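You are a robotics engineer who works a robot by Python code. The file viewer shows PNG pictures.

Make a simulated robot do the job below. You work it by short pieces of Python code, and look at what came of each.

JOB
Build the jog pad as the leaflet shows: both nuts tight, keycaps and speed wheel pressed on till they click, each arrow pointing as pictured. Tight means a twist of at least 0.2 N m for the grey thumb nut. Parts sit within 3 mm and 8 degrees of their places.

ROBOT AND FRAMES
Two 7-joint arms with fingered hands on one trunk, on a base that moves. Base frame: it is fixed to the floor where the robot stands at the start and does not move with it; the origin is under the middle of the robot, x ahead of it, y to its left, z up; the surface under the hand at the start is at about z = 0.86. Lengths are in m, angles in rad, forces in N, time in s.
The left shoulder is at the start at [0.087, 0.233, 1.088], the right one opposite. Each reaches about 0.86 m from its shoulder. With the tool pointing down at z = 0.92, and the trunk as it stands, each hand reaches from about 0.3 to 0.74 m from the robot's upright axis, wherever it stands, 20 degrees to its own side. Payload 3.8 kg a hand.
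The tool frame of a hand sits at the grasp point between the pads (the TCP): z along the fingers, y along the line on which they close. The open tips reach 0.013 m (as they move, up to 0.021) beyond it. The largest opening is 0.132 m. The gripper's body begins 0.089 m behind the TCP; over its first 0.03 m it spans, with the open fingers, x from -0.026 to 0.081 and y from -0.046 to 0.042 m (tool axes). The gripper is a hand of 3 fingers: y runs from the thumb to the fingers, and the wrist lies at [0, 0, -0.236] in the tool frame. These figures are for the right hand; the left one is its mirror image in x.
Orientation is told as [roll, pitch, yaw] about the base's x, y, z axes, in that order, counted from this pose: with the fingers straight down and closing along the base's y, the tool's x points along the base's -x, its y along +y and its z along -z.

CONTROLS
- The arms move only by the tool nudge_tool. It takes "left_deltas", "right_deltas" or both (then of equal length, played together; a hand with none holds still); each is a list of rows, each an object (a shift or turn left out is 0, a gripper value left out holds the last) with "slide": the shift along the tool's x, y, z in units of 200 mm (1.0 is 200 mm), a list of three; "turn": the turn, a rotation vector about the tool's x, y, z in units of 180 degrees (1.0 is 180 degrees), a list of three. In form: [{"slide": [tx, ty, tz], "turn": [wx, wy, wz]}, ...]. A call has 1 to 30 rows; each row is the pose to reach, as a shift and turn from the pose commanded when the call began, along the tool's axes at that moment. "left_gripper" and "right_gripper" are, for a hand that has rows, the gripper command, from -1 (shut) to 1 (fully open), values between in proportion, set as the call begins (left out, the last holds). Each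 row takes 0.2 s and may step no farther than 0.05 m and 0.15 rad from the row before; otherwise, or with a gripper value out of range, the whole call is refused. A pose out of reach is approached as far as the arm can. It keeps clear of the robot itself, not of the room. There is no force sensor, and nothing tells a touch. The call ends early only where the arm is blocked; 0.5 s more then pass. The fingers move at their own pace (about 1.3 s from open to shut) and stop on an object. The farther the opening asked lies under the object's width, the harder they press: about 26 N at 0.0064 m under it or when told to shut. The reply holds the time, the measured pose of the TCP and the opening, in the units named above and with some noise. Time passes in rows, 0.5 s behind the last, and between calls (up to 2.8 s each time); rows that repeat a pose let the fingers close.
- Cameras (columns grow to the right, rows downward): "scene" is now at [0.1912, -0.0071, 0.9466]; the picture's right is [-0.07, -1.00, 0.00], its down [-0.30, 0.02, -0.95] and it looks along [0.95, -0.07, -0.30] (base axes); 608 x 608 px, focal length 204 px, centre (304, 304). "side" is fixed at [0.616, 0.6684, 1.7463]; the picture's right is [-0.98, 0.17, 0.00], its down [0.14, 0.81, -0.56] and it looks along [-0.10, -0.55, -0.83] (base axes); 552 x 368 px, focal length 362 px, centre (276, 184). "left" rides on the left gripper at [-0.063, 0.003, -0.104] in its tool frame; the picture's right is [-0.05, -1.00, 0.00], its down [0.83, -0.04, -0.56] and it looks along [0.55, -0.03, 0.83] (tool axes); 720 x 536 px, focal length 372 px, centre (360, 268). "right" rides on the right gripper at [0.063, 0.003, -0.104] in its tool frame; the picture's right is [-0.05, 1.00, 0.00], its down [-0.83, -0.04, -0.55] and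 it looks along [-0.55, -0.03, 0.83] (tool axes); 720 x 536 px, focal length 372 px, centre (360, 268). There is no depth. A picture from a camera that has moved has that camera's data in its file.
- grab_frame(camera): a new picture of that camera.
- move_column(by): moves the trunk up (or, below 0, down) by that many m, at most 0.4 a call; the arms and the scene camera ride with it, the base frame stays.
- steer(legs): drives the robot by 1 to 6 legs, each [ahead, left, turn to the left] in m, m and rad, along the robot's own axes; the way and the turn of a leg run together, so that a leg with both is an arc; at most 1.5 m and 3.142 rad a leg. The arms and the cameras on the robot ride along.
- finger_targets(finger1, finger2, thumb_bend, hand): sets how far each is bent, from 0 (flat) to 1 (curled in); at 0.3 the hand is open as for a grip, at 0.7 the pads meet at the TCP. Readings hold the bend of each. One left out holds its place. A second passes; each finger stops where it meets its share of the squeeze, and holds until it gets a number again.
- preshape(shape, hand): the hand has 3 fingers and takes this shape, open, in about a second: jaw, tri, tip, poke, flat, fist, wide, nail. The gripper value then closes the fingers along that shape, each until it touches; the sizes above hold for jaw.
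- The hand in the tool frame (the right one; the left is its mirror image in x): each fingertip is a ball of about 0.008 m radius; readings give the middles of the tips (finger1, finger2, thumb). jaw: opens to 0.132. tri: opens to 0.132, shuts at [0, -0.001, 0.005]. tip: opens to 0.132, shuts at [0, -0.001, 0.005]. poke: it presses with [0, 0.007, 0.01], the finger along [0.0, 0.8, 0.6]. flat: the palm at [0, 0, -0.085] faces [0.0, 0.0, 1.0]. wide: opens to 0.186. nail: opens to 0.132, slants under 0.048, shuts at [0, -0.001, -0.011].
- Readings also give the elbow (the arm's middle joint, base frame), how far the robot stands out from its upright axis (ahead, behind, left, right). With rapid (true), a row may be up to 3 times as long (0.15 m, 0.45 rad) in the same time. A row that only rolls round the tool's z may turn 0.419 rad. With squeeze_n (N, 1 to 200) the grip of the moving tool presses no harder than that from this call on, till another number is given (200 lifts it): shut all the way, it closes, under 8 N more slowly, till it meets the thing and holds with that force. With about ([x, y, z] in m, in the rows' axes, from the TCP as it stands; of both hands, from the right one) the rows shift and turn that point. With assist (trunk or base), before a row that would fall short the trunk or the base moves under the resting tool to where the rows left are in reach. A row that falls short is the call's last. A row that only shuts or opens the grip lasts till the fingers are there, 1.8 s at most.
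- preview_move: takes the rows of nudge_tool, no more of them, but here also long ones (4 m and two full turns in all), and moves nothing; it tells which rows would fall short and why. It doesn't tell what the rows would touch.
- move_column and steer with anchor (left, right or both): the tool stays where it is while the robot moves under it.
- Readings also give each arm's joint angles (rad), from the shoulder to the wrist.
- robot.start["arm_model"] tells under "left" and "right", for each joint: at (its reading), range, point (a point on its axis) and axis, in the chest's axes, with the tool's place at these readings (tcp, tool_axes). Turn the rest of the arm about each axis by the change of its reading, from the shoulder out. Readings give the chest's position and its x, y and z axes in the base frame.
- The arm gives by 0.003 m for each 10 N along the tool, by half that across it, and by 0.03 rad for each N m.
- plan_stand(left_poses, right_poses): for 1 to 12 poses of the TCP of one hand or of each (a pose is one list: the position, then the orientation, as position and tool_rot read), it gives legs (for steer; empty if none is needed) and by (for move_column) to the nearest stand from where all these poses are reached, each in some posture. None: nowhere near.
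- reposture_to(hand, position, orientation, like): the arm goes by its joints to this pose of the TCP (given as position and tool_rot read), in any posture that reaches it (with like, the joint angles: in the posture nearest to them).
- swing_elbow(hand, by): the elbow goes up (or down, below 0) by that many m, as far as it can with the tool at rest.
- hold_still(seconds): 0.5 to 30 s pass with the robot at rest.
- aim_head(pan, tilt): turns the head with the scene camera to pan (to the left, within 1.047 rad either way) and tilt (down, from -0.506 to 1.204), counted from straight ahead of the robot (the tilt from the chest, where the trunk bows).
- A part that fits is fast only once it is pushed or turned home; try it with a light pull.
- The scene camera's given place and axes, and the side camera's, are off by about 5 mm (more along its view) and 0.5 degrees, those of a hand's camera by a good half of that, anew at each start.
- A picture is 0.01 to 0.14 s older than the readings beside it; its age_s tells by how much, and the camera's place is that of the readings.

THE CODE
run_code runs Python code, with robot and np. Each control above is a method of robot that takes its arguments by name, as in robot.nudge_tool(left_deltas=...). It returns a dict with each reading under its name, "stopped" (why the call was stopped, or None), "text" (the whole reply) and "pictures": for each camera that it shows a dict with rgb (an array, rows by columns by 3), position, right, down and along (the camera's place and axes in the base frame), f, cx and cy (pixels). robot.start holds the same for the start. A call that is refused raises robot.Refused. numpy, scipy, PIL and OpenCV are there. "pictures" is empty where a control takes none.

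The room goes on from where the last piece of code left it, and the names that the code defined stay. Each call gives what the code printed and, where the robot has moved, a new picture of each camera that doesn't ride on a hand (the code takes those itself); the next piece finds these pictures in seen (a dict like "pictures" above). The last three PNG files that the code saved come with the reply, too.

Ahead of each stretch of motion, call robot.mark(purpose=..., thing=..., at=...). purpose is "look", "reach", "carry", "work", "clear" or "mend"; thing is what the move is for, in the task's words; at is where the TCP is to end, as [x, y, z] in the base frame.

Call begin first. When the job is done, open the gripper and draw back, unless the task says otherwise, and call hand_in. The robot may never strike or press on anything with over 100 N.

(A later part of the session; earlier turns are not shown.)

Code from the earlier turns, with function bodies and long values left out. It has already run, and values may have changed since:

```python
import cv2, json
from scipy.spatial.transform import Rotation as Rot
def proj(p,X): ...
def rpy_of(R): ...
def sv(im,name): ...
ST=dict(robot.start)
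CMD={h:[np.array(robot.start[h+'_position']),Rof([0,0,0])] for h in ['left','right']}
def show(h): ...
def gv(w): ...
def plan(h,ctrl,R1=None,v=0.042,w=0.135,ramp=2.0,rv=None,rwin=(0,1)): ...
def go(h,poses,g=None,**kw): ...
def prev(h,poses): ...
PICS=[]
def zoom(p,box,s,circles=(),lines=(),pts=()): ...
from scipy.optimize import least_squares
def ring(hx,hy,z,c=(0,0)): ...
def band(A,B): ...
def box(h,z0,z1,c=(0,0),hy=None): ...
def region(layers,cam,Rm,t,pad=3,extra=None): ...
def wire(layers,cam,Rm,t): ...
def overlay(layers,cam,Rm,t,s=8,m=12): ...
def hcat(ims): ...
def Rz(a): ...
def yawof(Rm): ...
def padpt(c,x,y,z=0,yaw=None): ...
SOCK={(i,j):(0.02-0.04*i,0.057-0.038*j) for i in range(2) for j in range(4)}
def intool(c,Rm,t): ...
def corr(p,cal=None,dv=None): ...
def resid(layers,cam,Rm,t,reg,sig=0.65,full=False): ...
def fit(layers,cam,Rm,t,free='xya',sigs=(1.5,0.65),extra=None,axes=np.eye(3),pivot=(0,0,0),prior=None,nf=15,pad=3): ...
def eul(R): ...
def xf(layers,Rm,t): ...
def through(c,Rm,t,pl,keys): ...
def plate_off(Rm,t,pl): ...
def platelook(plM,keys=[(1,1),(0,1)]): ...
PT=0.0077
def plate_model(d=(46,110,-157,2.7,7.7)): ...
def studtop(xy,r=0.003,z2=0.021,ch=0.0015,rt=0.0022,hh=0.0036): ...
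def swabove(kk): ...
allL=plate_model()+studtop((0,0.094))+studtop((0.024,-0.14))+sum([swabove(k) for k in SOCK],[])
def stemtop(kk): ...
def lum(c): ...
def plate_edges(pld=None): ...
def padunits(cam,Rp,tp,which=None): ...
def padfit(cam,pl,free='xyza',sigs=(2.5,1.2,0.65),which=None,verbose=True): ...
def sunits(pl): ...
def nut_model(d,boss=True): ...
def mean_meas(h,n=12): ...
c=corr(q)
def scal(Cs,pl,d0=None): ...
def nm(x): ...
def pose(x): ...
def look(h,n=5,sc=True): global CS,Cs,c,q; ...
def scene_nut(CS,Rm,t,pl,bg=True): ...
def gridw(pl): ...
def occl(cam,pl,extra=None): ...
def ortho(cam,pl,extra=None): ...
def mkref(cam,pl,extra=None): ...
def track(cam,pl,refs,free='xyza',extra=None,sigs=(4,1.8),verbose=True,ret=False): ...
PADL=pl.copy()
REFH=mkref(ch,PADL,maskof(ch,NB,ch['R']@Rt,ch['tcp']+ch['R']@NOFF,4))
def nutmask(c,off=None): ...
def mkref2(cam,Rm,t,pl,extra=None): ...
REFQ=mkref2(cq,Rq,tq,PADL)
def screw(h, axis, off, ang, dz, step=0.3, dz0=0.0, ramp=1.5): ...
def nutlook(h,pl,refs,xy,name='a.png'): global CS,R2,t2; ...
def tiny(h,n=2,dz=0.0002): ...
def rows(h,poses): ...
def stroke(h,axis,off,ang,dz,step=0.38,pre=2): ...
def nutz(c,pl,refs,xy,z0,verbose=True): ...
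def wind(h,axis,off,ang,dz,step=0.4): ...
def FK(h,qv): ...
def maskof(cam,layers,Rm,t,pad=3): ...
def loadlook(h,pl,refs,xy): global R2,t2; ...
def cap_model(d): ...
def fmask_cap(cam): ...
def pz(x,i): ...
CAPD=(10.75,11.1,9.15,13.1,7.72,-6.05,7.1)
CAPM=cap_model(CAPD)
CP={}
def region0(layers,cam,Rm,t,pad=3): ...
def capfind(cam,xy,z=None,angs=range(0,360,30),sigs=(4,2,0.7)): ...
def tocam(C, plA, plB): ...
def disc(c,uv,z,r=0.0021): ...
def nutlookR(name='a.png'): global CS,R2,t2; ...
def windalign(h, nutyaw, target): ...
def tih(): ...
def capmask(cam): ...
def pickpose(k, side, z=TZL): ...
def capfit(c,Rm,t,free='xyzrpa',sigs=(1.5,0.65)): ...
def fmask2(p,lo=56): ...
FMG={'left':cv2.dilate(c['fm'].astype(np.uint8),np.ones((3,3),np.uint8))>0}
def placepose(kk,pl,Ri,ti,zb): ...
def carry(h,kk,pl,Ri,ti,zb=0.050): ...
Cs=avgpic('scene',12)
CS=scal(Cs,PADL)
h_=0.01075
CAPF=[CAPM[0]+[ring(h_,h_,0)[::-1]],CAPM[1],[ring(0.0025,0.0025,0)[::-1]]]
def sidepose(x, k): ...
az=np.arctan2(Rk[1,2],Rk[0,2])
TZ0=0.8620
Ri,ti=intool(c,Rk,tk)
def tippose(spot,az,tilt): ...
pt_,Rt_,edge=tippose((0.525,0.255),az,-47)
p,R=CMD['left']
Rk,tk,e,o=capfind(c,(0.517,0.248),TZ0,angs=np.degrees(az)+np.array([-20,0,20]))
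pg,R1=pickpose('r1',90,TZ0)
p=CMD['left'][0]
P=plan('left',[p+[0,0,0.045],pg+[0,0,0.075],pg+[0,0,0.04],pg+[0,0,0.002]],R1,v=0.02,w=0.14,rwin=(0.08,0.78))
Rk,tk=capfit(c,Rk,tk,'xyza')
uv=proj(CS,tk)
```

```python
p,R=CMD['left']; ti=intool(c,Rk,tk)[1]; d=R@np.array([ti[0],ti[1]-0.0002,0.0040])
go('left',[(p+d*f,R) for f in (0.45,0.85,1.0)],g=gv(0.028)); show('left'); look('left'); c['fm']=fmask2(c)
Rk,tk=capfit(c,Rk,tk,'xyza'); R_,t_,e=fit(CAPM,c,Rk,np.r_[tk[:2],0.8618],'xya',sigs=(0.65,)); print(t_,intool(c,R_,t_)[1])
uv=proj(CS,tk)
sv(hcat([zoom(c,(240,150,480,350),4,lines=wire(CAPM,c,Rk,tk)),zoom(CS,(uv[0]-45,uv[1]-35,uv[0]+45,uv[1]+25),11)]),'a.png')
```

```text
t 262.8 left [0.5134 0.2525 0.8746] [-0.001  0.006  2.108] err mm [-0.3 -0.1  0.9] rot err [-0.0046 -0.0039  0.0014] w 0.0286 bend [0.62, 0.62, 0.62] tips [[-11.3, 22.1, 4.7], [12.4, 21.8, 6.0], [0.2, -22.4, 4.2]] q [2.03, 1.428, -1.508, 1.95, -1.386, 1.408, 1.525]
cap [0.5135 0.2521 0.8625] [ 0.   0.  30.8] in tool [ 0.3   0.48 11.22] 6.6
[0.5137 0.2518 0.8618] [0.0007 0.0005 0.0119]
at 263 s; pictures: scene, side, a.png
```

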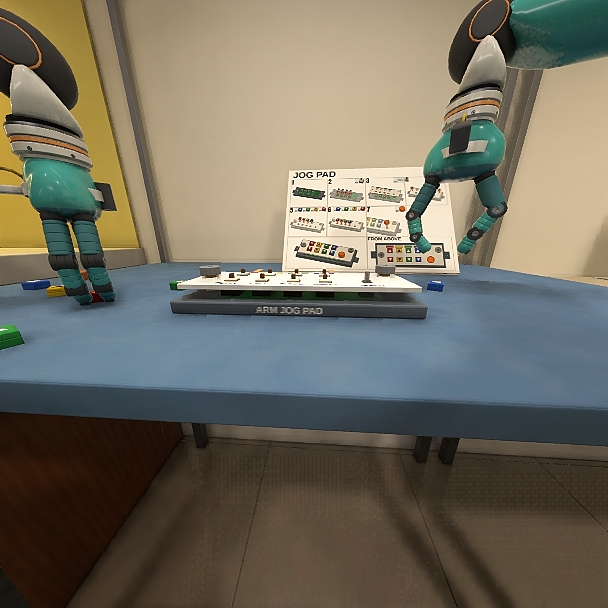

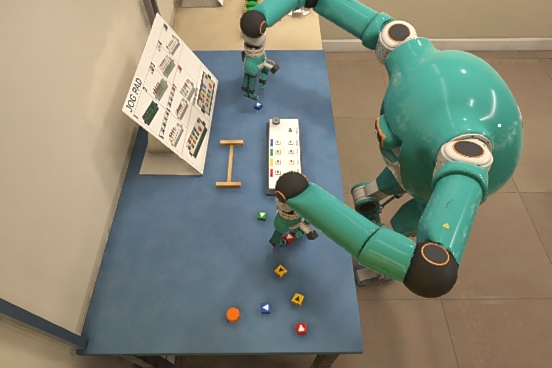

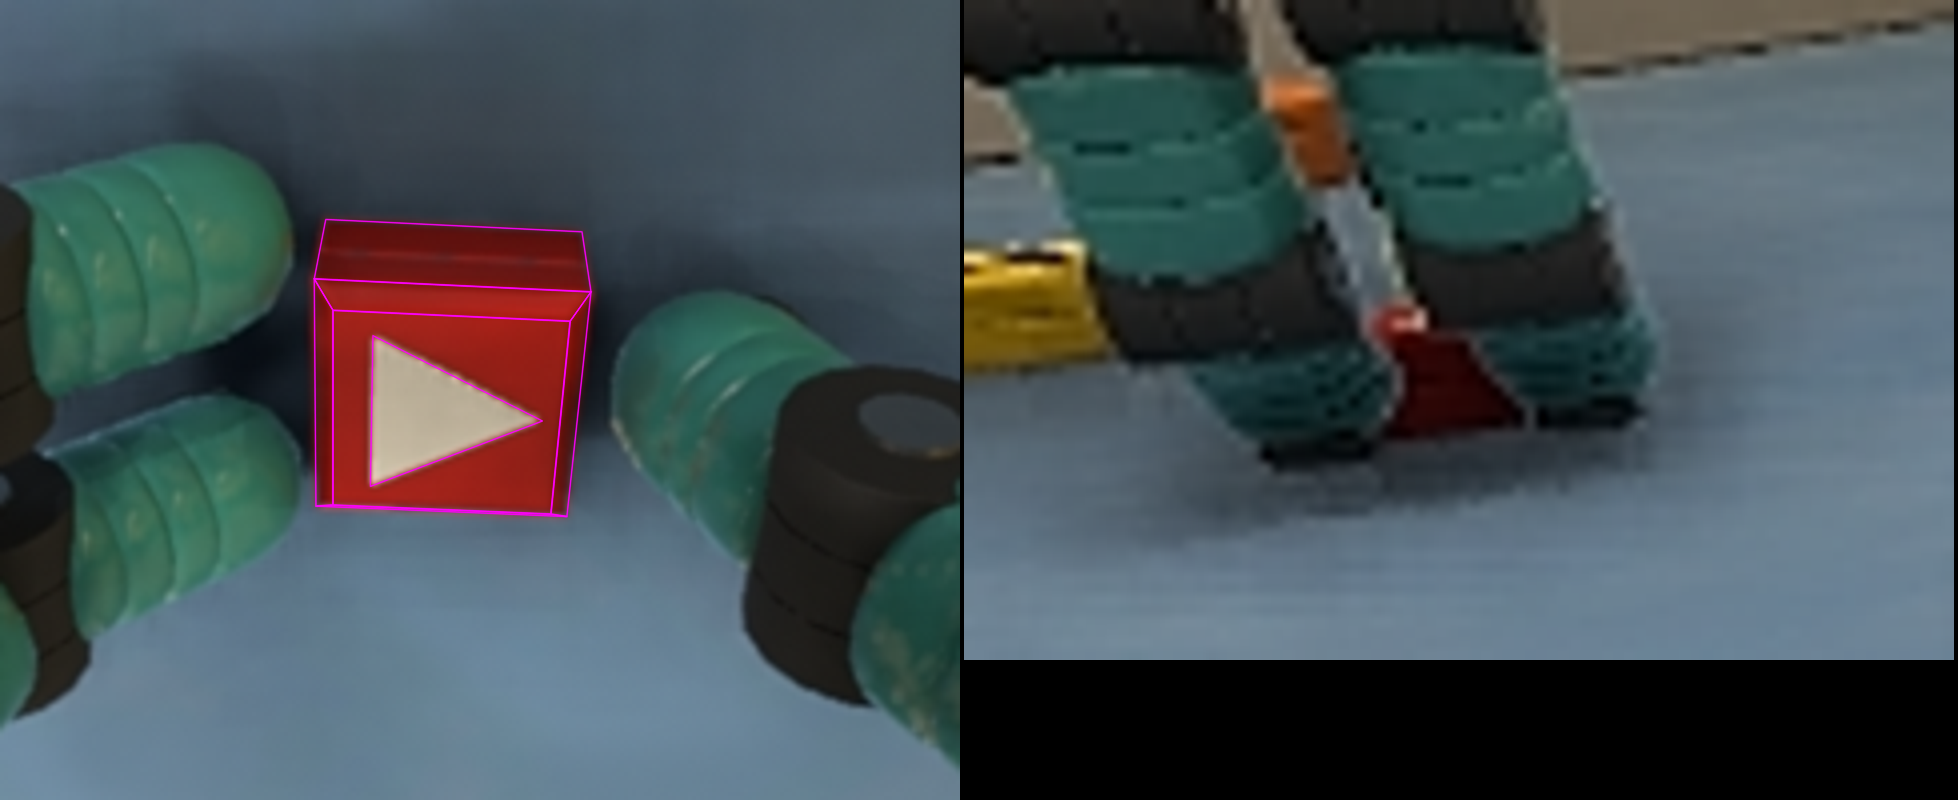

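```python
p,R=CMD['left']; d=R@np.array([0.0003,0.0003,0.0004])
go('left',[(p+d*f,R) for f in (0.5,0.8,1.0)],g=gv(0.016),squeeze_n=8); show('left'); look('left',sc=False); c['fm']=fmask2(c)
Rk,tk=capfit(c,Rk,tk); Ri,ti=intool(c,Rk,tk); imA=zoom(c,(260,170,440,320),5)
p,R=CMD['left']
robot.mark(purpose='carry',thing='red keycap (far row)',at=placepose((0,0),PADL,Ri,ti,0.012)[0].tolist())
go('left',[(p+np.array([0,0,z]),R) for z in (0.003,0.008,0.011)]); show('left'); look('left'); c['fm']=fmask2(c)
Rk,tk=capfit(c,c['R']@Ri,c['tcp']+c['R']@ti); Ri,ti=intool(c,Rk,tk)
sv(hcat([imA,zoom(c,(260,170,440,320),5)]),'a.png')
```

```text
t 263.9 left [0.5118 0.2511 0.8742] [-0.001  0.006  2.108] err mm [-1.8 -1.1  0.9] rot err [-0.0046 -0.0039  0.0014] w 0.021 bend [0.64, 0.64, 0.64] tips [[-11.9, 17.4, 5.6], [11.8, 18.2, 4.6], [0.2, -17.3, 2.8]] q [2.03, 1.426, -1.508, 1.95, -1.386, 1.408, 1.529]
cap [0.5144 0.2514 0.8621] [-1.2 -1.5 33.3] in tool [ 1.04 -0.27 11.2 ] 6.6
t 264.8 left [0.5112 0.2503 0.8854] [-0.001  0.006  2.108] err mm [-2.4 -1.9  1.1] rot err [-0.0046 -0.0039  0.0014] w 0.0207 bend [0.64, 0.64, 0.64] tips [[-11.9, 17.4, 5.6], [11.8, 18.2, 4.6], [0.4, -18.5, 3.7]] q [2.046, 1.431, -1.496, 1.946, -1.37, 1.431, 1.525]
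cap [0.5145 0.2515 0.8729] [-1.4 -0.2 33.1] in tool [ 1.04 -0.34 11.42] 6.3
at 265 s; pictures: scene, side, a.png
```

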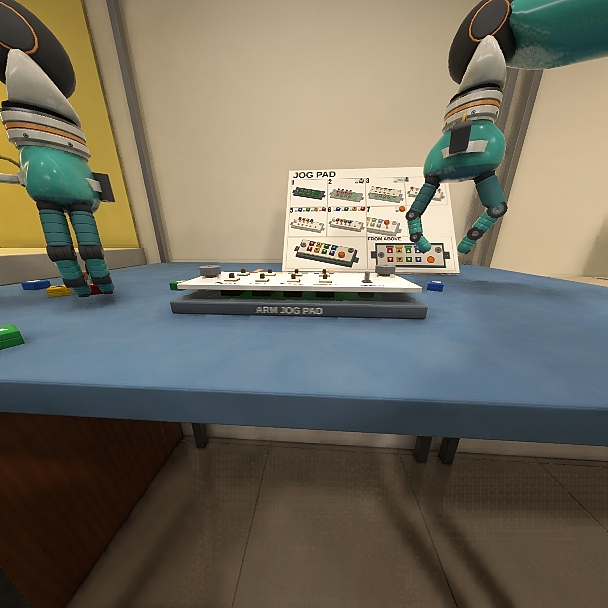

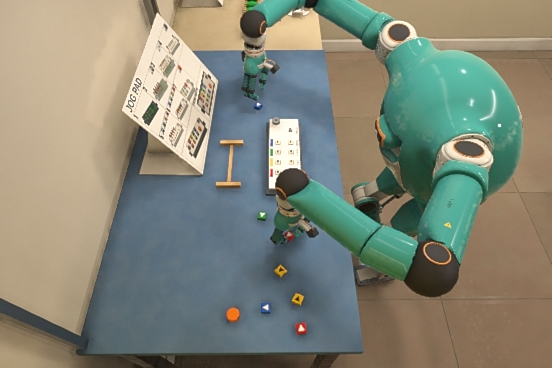

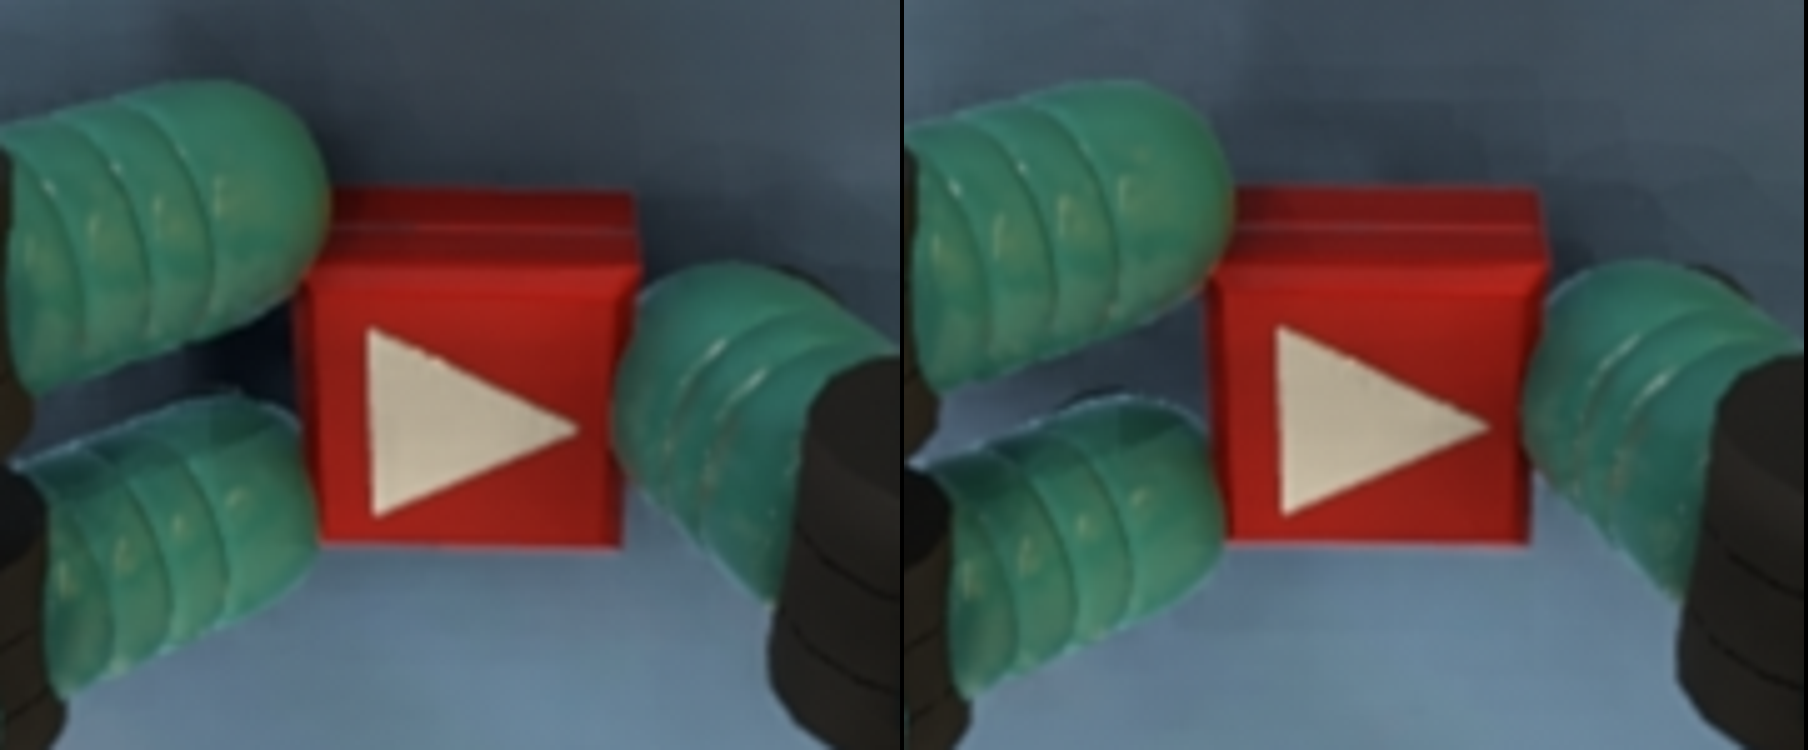

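```python
def carry(h,kk,pl,Ri,ti,zb=0.050,up=0.05):
    tgt,R1=placepose(kk,pl,Ri,ti,zb); p,R=CMD[h]; d=(tgt-p)*[1,1,0]; L=np.linalg.norm(d); d/=L
    return plan(h,[p+[0,0,up],np.r_[(p+d*L*0.2)[:2],tgt[2]+0.012],tgt-d*L*0.25+[0,0,0.008],tgt],R1,v=0.036,w=0.135,rwin=(0.03,0.97))
P=carry('left',(0,0),PADL,Ri,ti); print(len(P),P[-1][0],np.degrees(rpy_of(P[-1][1])))
go('left',P); show('left'); look('left',6); c['fm']=fmask2(c)
Rk,tk=capfit(c,c['R']@Ri,c['tcp']+c['R']@ti); FMG['left']=cv2.dilate(c['fm'].astype(np.uint8),np.ones((3,3),np.uint8))>0
sv(zoom(c,(200,100,520,380),4,lines=wire(CAPM,c,Rk,tk)+wire(allL,c,Rz(PADL[3]),PADL[:3])),'a.png')
sv(zoom(CS,(190,210,310,300),10,lines=wire(CAPM,CS,Rk,tk)+wire(allL,CS,Rz(PADL[3]),PADL[:3])),'b.png')
```

```text
9 [0.5064 0.0554 0.9455] [ 0.      0.     77.6055]
t 267.0 left [0.5062 0.0565 0.9468] [0.    0.003 1.362] err mm [-0.2  1.1  1.3] rot err [-0.0029  0.0006  0.0075] w 0.0209 bend [0.64, 0.64, 0.64] tips [[-11.9, 17.4, 5.6], [11.8, 18.2, 4.6], [0.4, -18.5, 3.7]] q [2.208, 0.916, -1.389, 1.735, -1.29, 1.567, 1.133]
cap [0.5065 0.0546 0.9344] [ -0.7   0.1 -10.3] in tool [ 0.81 -0.35 11.16] 14.4
at 267 s; pictures: scene, side, a.png, b.png
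```

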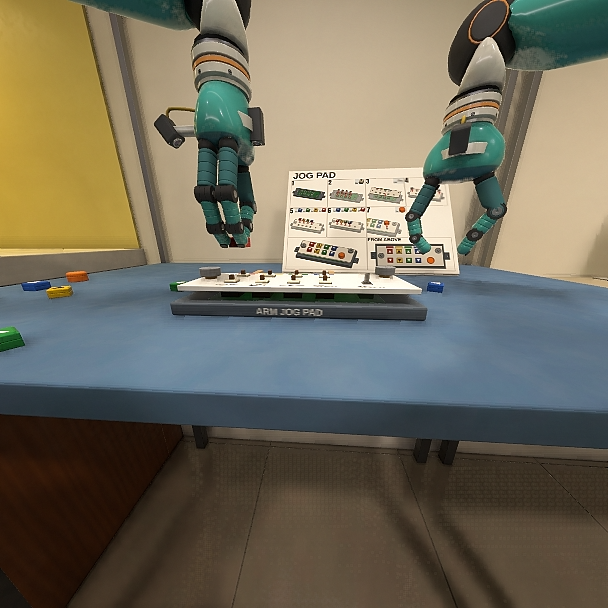

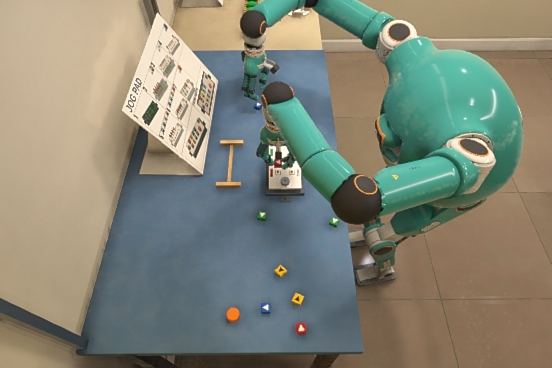

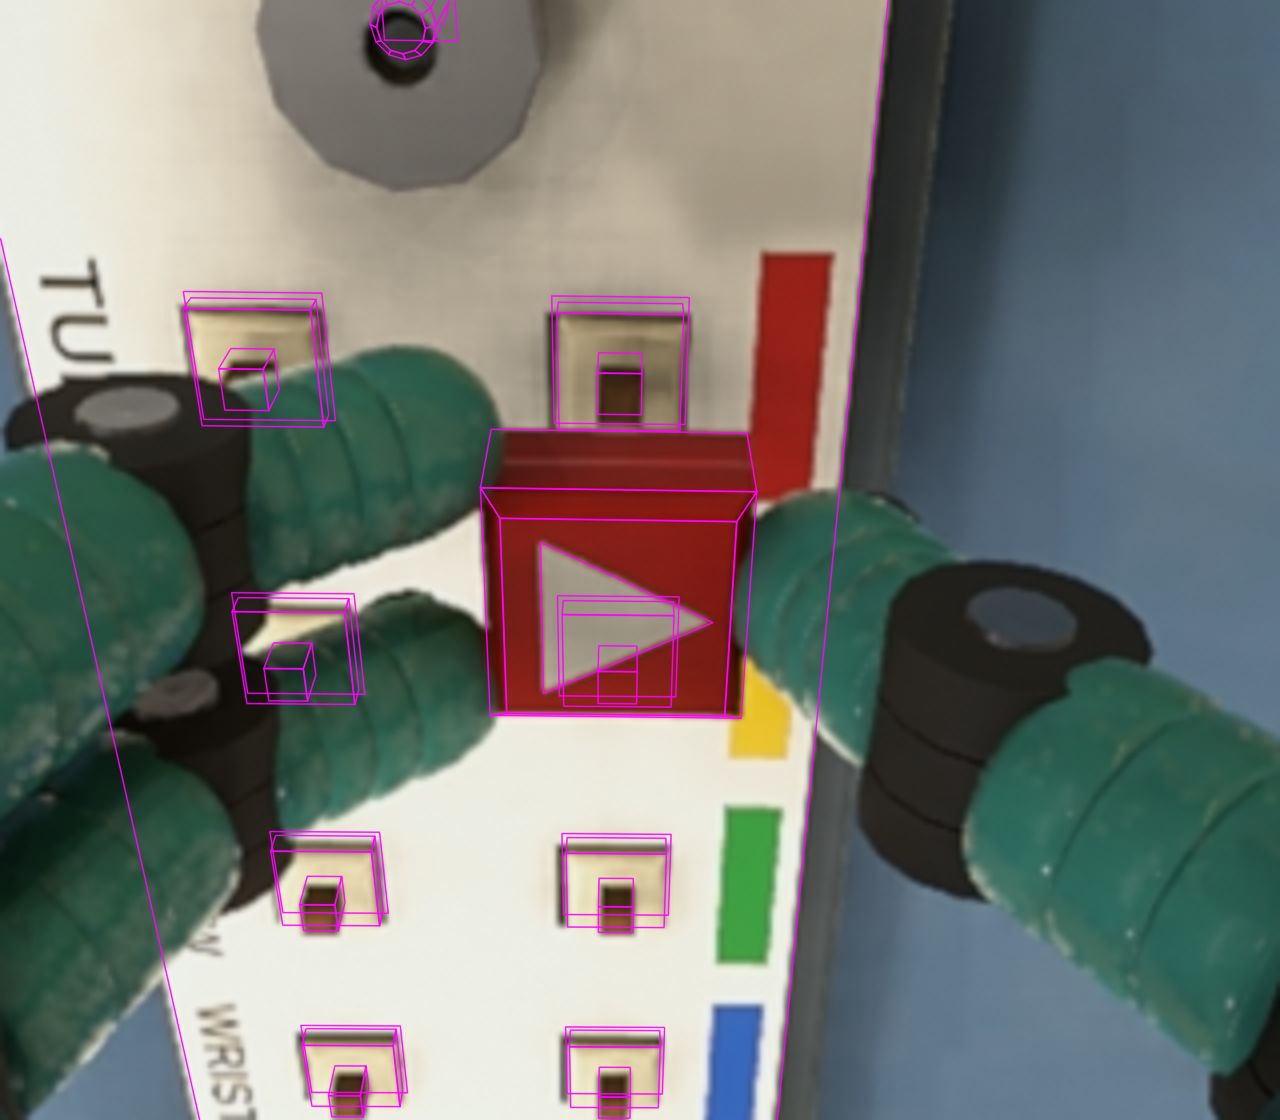

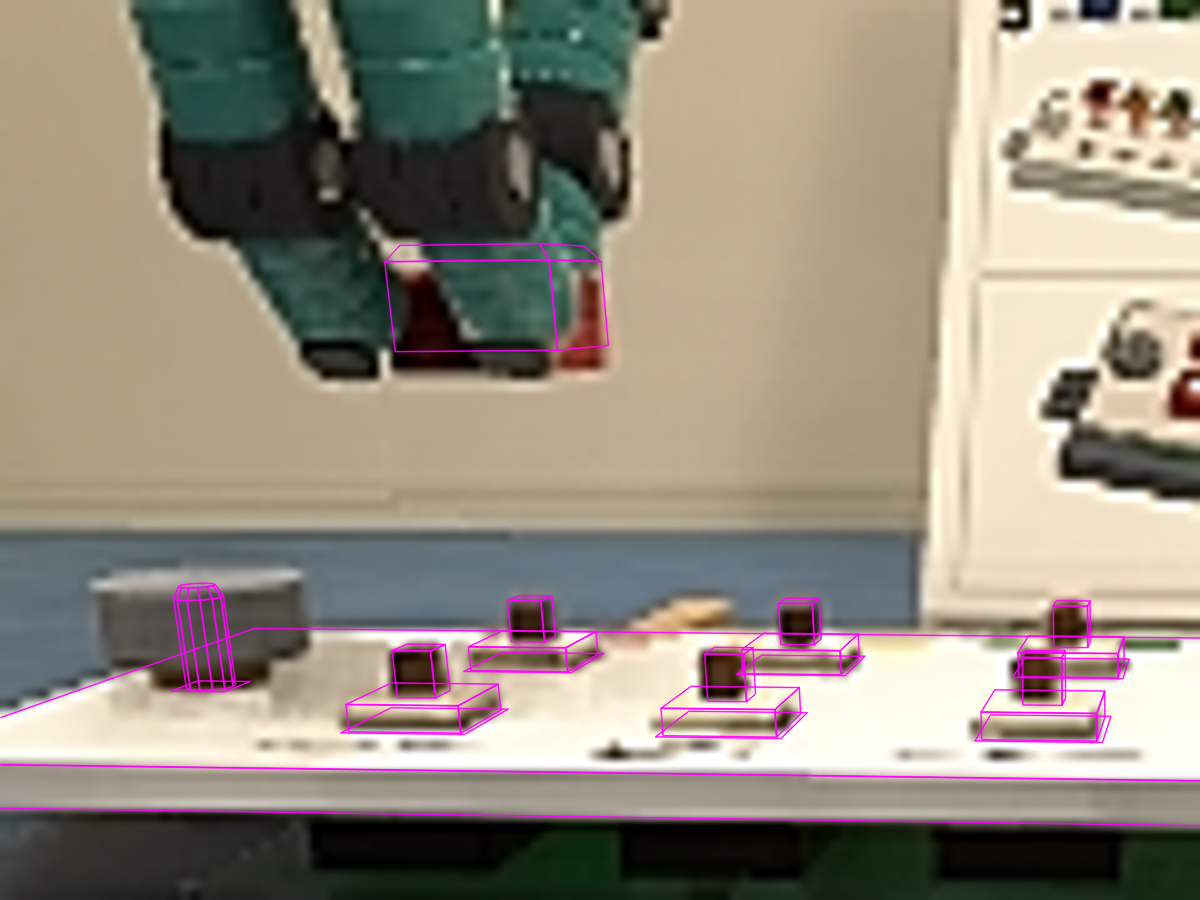

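```python
iM=[i for i,p_ in enumerate(PICS) if p_['hand']=='left' and abs(p_['cmd'][0][2]-0.9482)<2e-4][0]; cM=corr(PICS[iM]); cM['fm']=fmask2(cM,70)
plM=padfit(cM,PADL,'xyza',sigs=(1.5,0.65)); track(cM,PADL,[REFH,REFQ]); track(cM,PADL,[REFH,REFQ],'xyzrpa')
def swmodel(x):
    sx,sy,a,hs,zs,hh,zh=x
    return xf([band(ring(hh*1e-3,hh*1e-3,PT),ring(hh*1e-3,hh*1e-3,zh*1e-3))+[ring(hh*1e-3,hh*1e-3,zh*1e-3)],box(hs*1e-3,zh*1e-3,zs*1e-3)],Rz(np.radians(a)),np.array([sx,sy,0])*1e-3)
def stemfit(cam,pl,kk,sig=0.65):
    Rp=Rz(pl[3]); t=padpt(pl[:3],*SOCK[kk],0,pl[3]); reg=region([box(0.0023,0.011,0.0167)],cam,Rp,t,pad=4)
    if len(reg[0])<150: return None
    s=least_squares(lambda x:resid(xf([box(0.00235,0.011,0.0167)],Rz(np.radians(x[2]*5)),np.r_[x[:2]*1e-3,0]),cam,Rp,t,reg,sig),np.zeros(3),loss='soft_l1',f_scale=15,x_scale=0.5,max_nfev=20)
    return s.x*[1,1,5],np.sqrt(np.mean(s.fun**2))
for kk in SOCK:
    r_=stemfit(cM,plM,kk); print(kk,None if r_ is None else (r_[0].round(2),round(r_[1],1)))
sv(zoom(cM,(240,150,420,390),6,lines=wire(sum([stemtop(k) for k in SOCK],[]),cM,Rz(plM[3]),plM[:3])),'a.png')
```

```text
pad [ 0.4766  0.0013  0.8835 -0.1744] [(0, 0), (0, 1), (0, 2), (0, 3), (1, 0), (1, 2), (1, 3)] 14.3
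track [ 475.8     1.63  884.14 -181.75] [0. 0.] 130 0.214
track [ 475.72    1.41  883.6  -180.99] [-4.  -0.6] 132 0.203
(0, 0) (array([-0.05,  0.14, -2.59]), np.float64(12.5))
(0, 1) (array([ 0.01, -0.12, -2.5 ]), np.float64(7.3))
(0, 2) (array([ 0.06,  0.28, -1.15]), np.float64(8.5))
(0, 3) (array([-0.1 , -0.22,  0.7 ]), np.float64(9.0))
(1, 0) (array([-0.09, -0.13, -2.85]), np.float64(21.6))
(1, 1) (array([ 0.14, -0.29, -8.68]), np.float64(24.1))
(1, 2) (array([-0.79,  0.27, 22.15]), np.float64(26.6))
(1, 3) (array([ 0.07, -0.48,  0.02]), np.float64(11.1))
at 267 s; pictures: a.png
```

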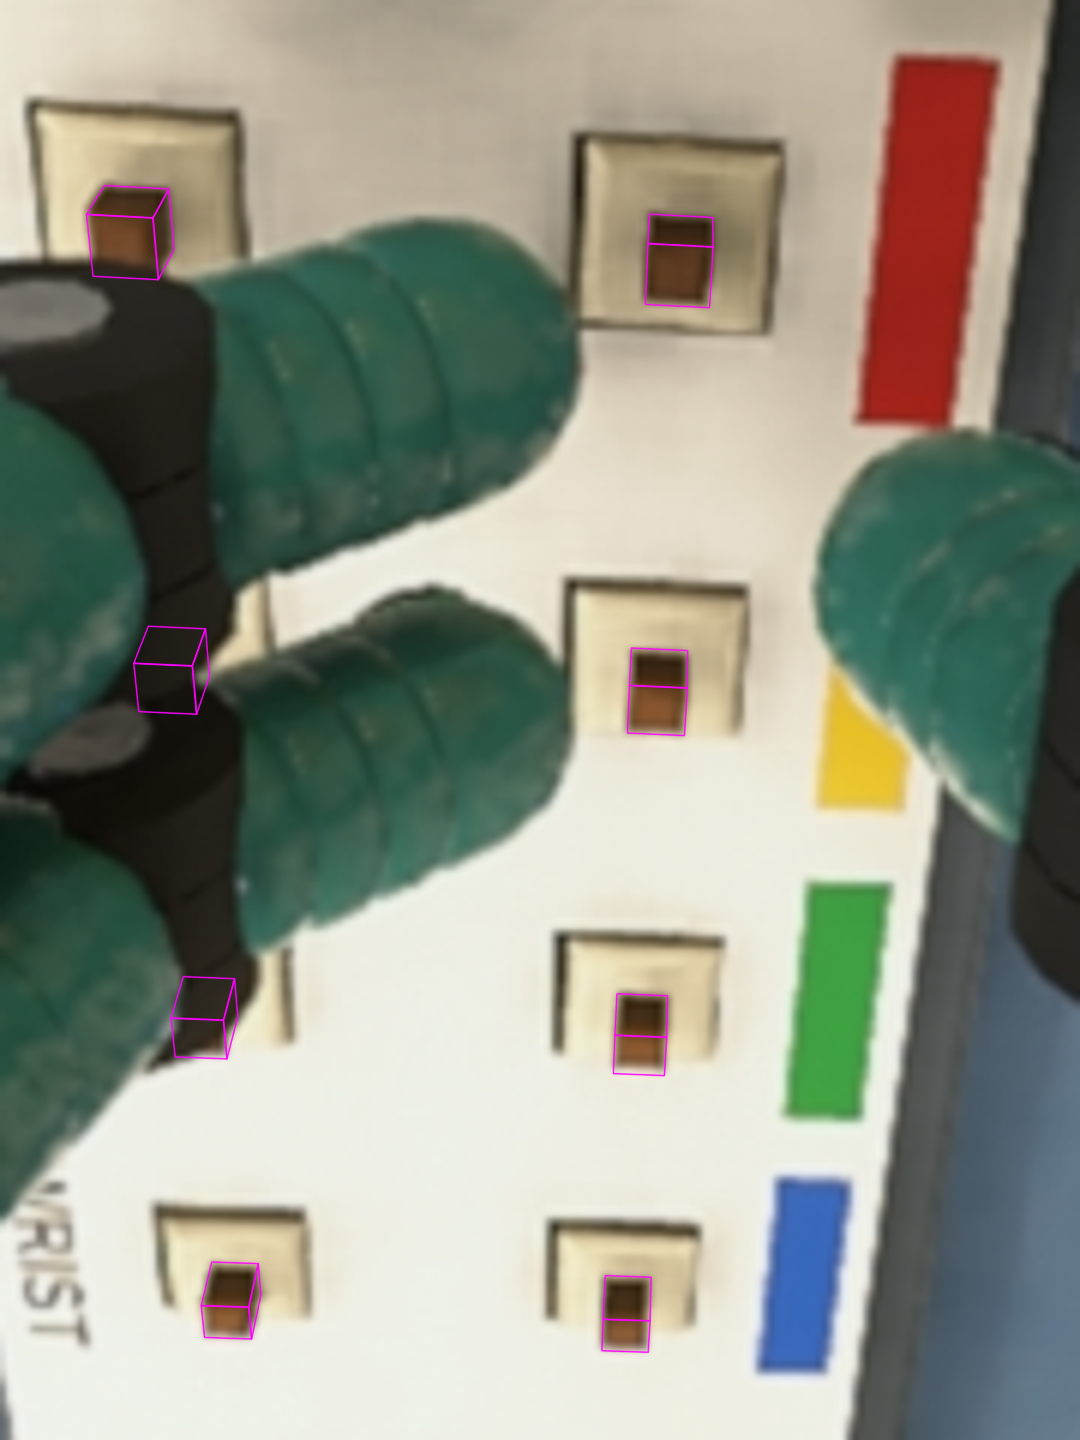

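```python
plM=np.r_[plM[:2],0.8837,plM[3]]; plM=padfit(cM,plM,'xya',sigs=(0.65,),which=[(0,0),(0,1),(0,2),(0,3),(1,0),(1,3)])
REFM=mkref(cM,plM)
SOFF={kk:np.zeros(2) for kk in SOCK}
for kk in [(0,0),(0,1),(0,2),(0,3),(1,0),(1,3)]: SOFF[kk]=stemfit(cM,plM,kk)[0][:2]*1e-3
print({k:(v*1000).round(2) for k,v in SOFF.items()})
em=maskof(c,CAPM,Rk,tk,5)
pl=track(c,PADL+[0,-0.001,0,0],[REFM],extra=em,sigs=(6,3,1.8)); track(c,pl,[REFM],'xyzrpa',extra=em)
c['fm']=fmask2(c,70)|maskof(c,CAPM,Rk,tk,2)
for kk in [(0,0),(0,2),(0,3),(1,2),(1,3)]: print(kk,stemfit(c,pl,kk))
CS=scal(Cs,PADL); CS=tocam(CS,PADL,pl); CS['fm']=fmask2(CS,60); c['fm']=fmask2(c)
x0=np.r_[tk*1000,0,0,-10.3,1.0]
def cm(x): return cap_model(np.array(CAPD)*x[6])
def pz(x): return Rot.from_euler('xyz',x[3:6],degrees=True).as_matrix(),x[:3]*1e-3
x0[2]-=2; x0[1]-=1; x0[6]=1.016
for sig in (1.0,0.6):
    regs=[region(cm(x0),cam,*pz(x0),pad=3) for cam in (c,CS)]
    s=least_squares(lambda x:np.r_[np.concatenate([w*resid(cm(x),cam,*pz(x),r,sig) for cam,r,w in zip((c,CS),regs,(1,3))]),x[3:5]*40],x0,loss='soft_l1',f_scale=15,x_scale=np.r_[np.ones(6)*0.5,0.005],max_nfev=30); x0=s.x; print(x0.round(3),np.sqrt(np.mean(s.fun**2)),intool(c,*pz(x0))[1])
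st=padpt(pl[:3],*(np.array(SOCK[(0,0)])+SOFF[(0,0)]),0.0167,pl[3]); print('stem',st,'stem-cap',(st*1000-x0[:3]).round(2))
sv(hcat([overlay(cm(x0),c,*pz(x0),s=8,m=10),zoom(CS,(215,228,265,280),17,lines=wire(cm(x0),CS,*pz(x0))+wire(stemtop((0,0))+stemtop((1,0))+stemtop((1,1)),CS,Rz(pl[3]),pl[:3]))]),'a.png')
```

```text
pad [ 0.4766  0.0014  0.8837 -0.1744] [(0, 0), (0, 1), (0, 2), (0, 3), (1, 0), (1, 3)] 12.6
{(0, 0): array([-0.06,  0.13]), (0, 1): array([-0.  , -0.07]), (0, 2): array([0.05, 0.37]), (0, 3): array([-0.12, -0.09]), (1, 0): array([-0.04, -0.14]), (1, 1): array([0., 0.]), (1, 2): array([0., 0.]), (1, 3): array([ 0.11, -0.34])}
track [ 476.77    0.22  883.74 -174.43] [0. 0.] 159 0.158
track [ 476.81    0.32  884.24 -174.84] [ 3.5 -4.7] 159 0.115
(0, 0) (array([-0.0309, -0.3556, -1.739 ]), np.float64(4.30890720211804))
(0, 2) (array([ 0.1382, -0.2449, -0.9482]), np.float64(9.163510629857685))
(0, 3) (array([-0.2174, -0.5   , -0.8964]), np.float64(6.910557990667897))
(1, 2) (array([-0.427 , -0.4702,  0.6108]), np.float64(10.41482163913759))
(1, 3) (array([ 0.0041, -0.5583,  0.6799]), np.float64(11.069228615364201))
scene [ 4.4  1.2 -3.9 -1.6  3.8 -8.1] 22.4
[506.216  52.91  931.47   -1.003   0.132 -10.383   1.029] 23.890006493986466 [ 0.0025 -0.0004  0.014 ]
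[506.278  52.916 931.271  -0.462  -0.166 -10.158   1.026] 22.31422229326867 [ 0.0025 -0.0005  0.0142]
stem [0.5063 0.053  0.9004] stem-cap [  0.05   0.11 -30.83]
at 267 s; pictures: a.png
```

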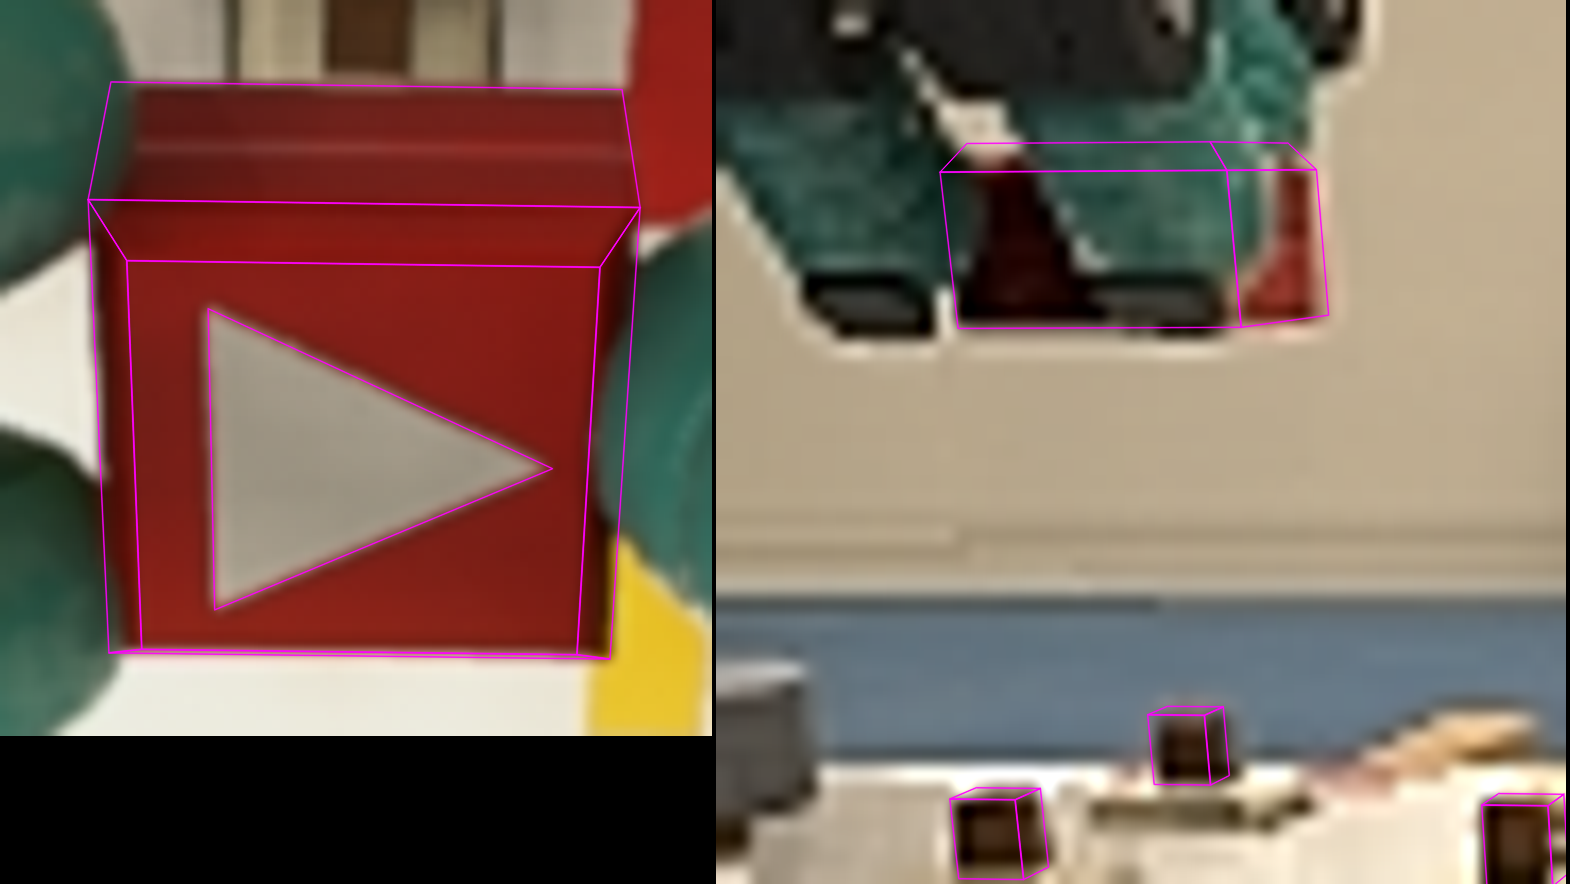

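```python
CAPD=tuple(np.array(CAPD)*1.0255); CAPM=cap_model(CAPD); h_=0.011
Rk,tk=pz(x0); Ri,ti=intool(c,Rk,tk); cH=c; plH=pl.copy()
def descend(h,c,tk,Rk,st,yaw,depth,v=0.007):
    p,R=CMD[h]; D=Rz(yaw-np.radians(yawof(Rk))); R1=D@R
    tgt=np.r_[st[:2],st[2]-depth]-R1@(c['R'].T@(tk-c['tcp']))
    print('move mm',((tgt-p)*1000).round(2),'turn',round(yawof(D),2))
    return plan(h,[np.r_[tgt[:2],p[2]-0.010],np.r_[tgt[:2],p[2]-0.020],tgt],R1,v=v,rwin=(0,0.6))
st2=st+[0,-0.0002,0]
P=descend('left',c,tk,Rk,st2,pl[3]-np.radians(1.2),0.0022)
go('left',P); show('left')
def caplook(h,kk,pl0,name='a.png',green=False):
    global Rk,tk,CS
    look(h); c['fm']=FMG[h] if green else fmask2(c)
    R0_,t0=c['R']@Ri,c['tcp']+c['R']@ti
    Rk,tk,e=fit(CAPM,c,R0_,t0,'xya',sigs=(2,0.65),pivot=(0,0,0.013))
    R6,t6,e6=fit(CAPM,c,Rk,tk,'xyzrpa',sigs=(0.65,),pivot=(0,0,0.013))
    pt=track(c,pl0,[REFM],extra=maskof(c,CAPM,Rk,tk,5),sigs=(4,1.8),verbose=False)
    s0=padpt(pl0[:3],*SOCK[kk],0,pl0[3]); s1=padpt(pt[:3],*(np.array(SOCK[kk])),0,pt[3]); sx=padpt(pt[:3],*(np.array(SOCK[kk])+SOFF[kk]),0,pt[3])
    top=tk+Rk@[0,0,0.0134]; d=top-c['position']; k=((sx[:2]-c['position'][:2])@d[:2])/(d[:2]@d[:2]); Xn=c['position']+k*d
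    print('cap shift in hand',((intool(c,Rk,tk)[1]-ti)*1000).round(2),'6dof',(intool(c,R6,t6)[1]*1000).round(1),eul(R6),'| hand off',((s0-s1)*1000).round(2),'| cap bottom over pad origin: by hand',round((tk[2]-pt[2])*1000,2),'by ray',round((Xn[2]-0.0134-pt[2])*1000,2),'side',round(np.cross(np.r_[d[:2],0]/np.linalg.norm(d[:2]),np.r_[(Xn-sx)[:2],0])[2]*1000,2))
    uv=proj(CS,padpt(PADL[:3],*SOCK[kk],0.018,PADL[3]))
    sv(hcat([zoom(c,(230,130,490,360),4),zoom(CS,(uv[0]-25,uv[1]-25,uv[0]+25,uv[1]+18),18)]),name)
    return pt
pt=caplook('left',(0,0),plH)
```

```text
move mm [  0.09  -0.1  -33.03] turn -1.04
t 268.7 left [0.5062 0.0542 0.9136] [0.    0.003 1.344] err mm [-0.2 -1.1  1.1] rot err [-0.0029  0.0007  0.0076] w 0.0209 bend [0.64, 0.64, 0.64] tips [[-11.9, 17.4, 5.6], [11.8, 18.2, 4.6], [0.4, -18.5, 3.7]] q [2.154, 0.906, -1.41, 1.763, -1.344, 1.515, 1.133]
cap shift in hand [ 0.03  0.05 -0.  ] 6dof [ 2.8 -0.4 14.5] [ -1.   -0.3 -11.1] | hand off [-0.35 -0.82 -0.13] | cap bottom over pad origin: by hand 14.37 by ray 15.96 side -0.24
at 269 s; pictures: scene, side, a.png
```

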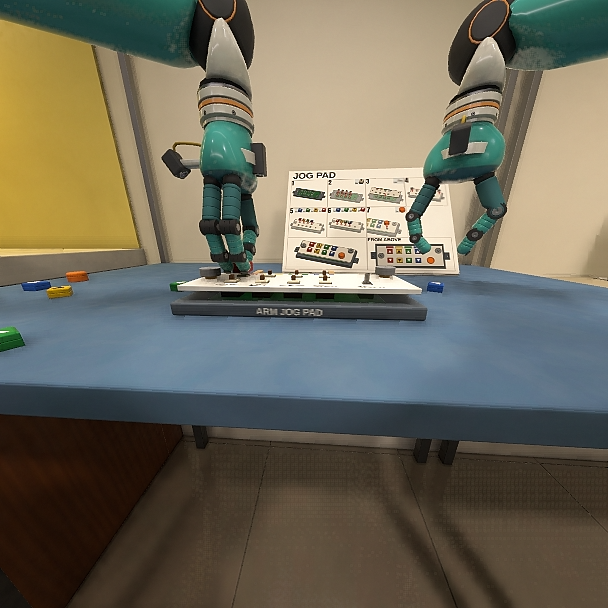

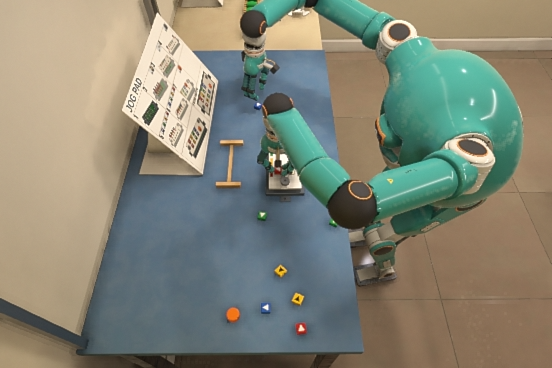

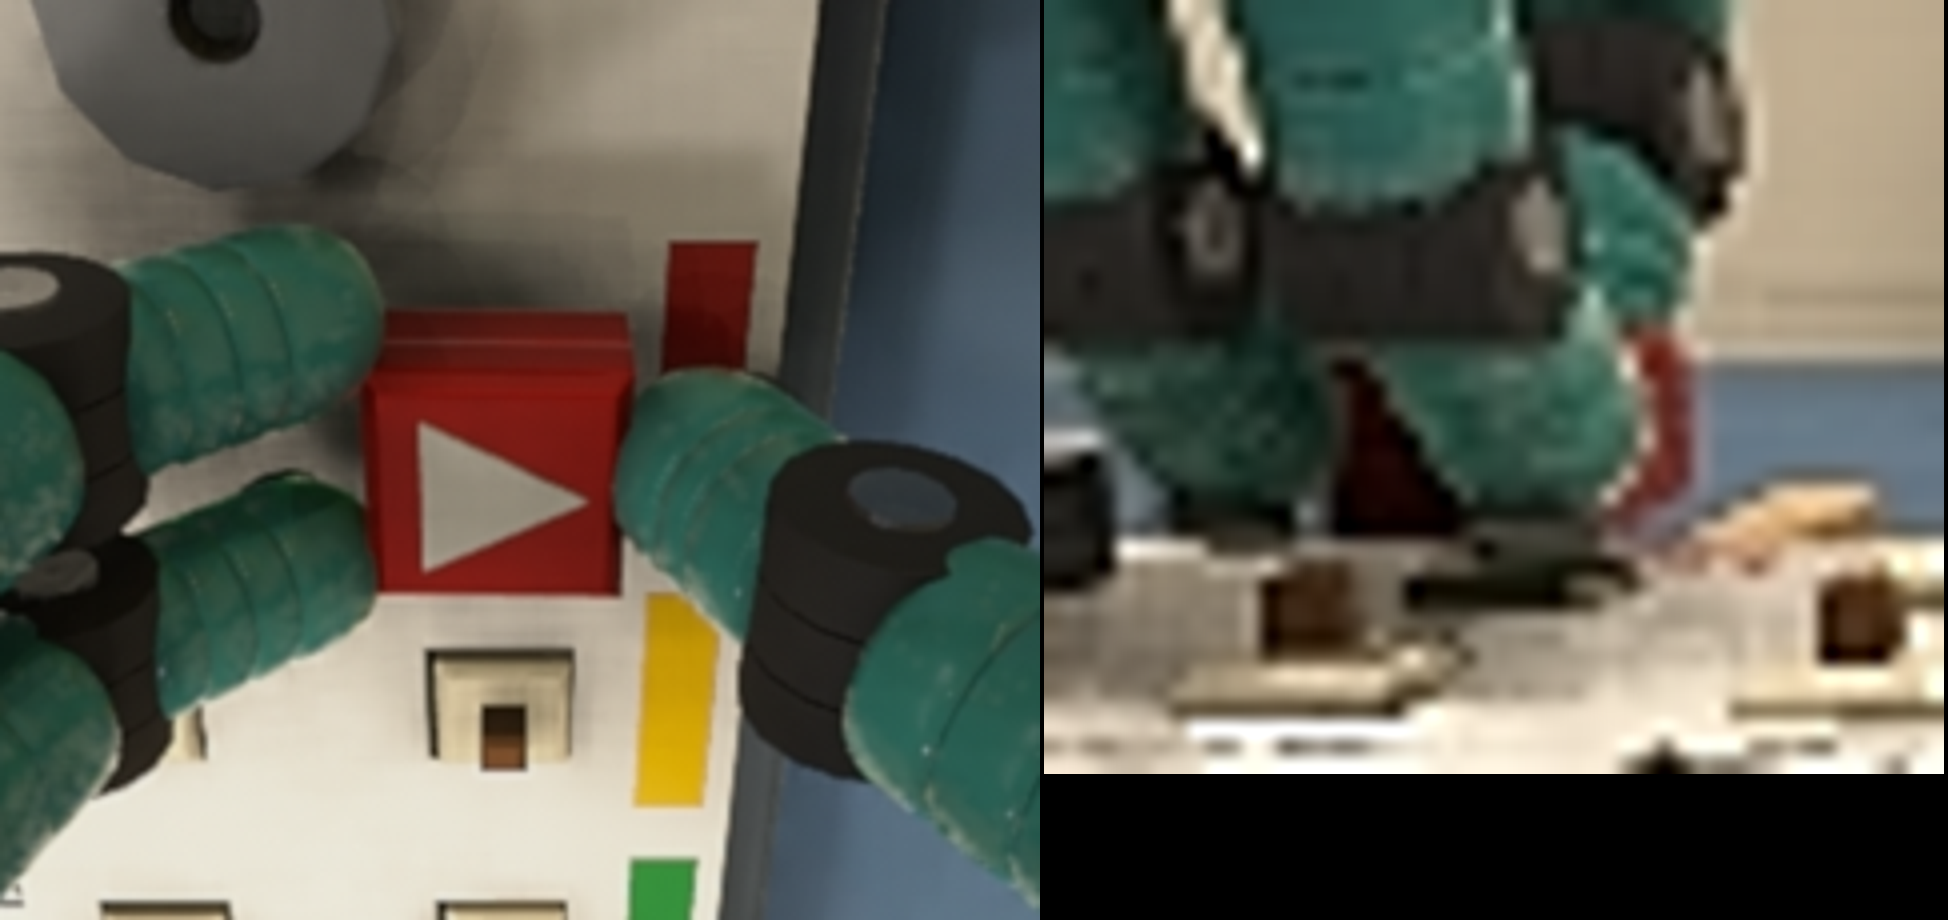

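```python
p,R=CMD['left']; d=np.array([0.0002,0.0005,-0.0055])
robot.mark(purpose='work',thing='red keycap (far row): press on',at=(p+d).tolist())
go('left',[(p+d*[min(1,f*2),min(1,f*2),f],R) for f in (0.25,0.55,0.8,1.0)]); show('left')
pt=caplook('left',(0,0),plH)
```

```text
t 270.0 left [0.505  0.0548 0.9102] [0.    0.004 1.344] err mm [-1.6 -1.   3.2] rot err [-0.0039  0.0009  0.0076] w 0.0209 bend [0.64, 0.65, 0.64] tips [[-11.9, 17.4, 5.6], [11.9, 16.7, 4.1], [-0.5, -17.3, 3.4]] q [2.149, 0.904, -1.414, 1.763, -1.351, 1.51, 1.134]
cap shift in hand [ 0.29  0.1  -0.  ] 6dof [ 2.5 -0.3 13.9] [ -0.2  -0.  -10.9] | hand off [-0.36 -1.49  1.32] | cap bottom over pad origin: by hand 10.32 by ray 12.53 side -0.07
at 270 s; pictures: scene, side, a.png
```

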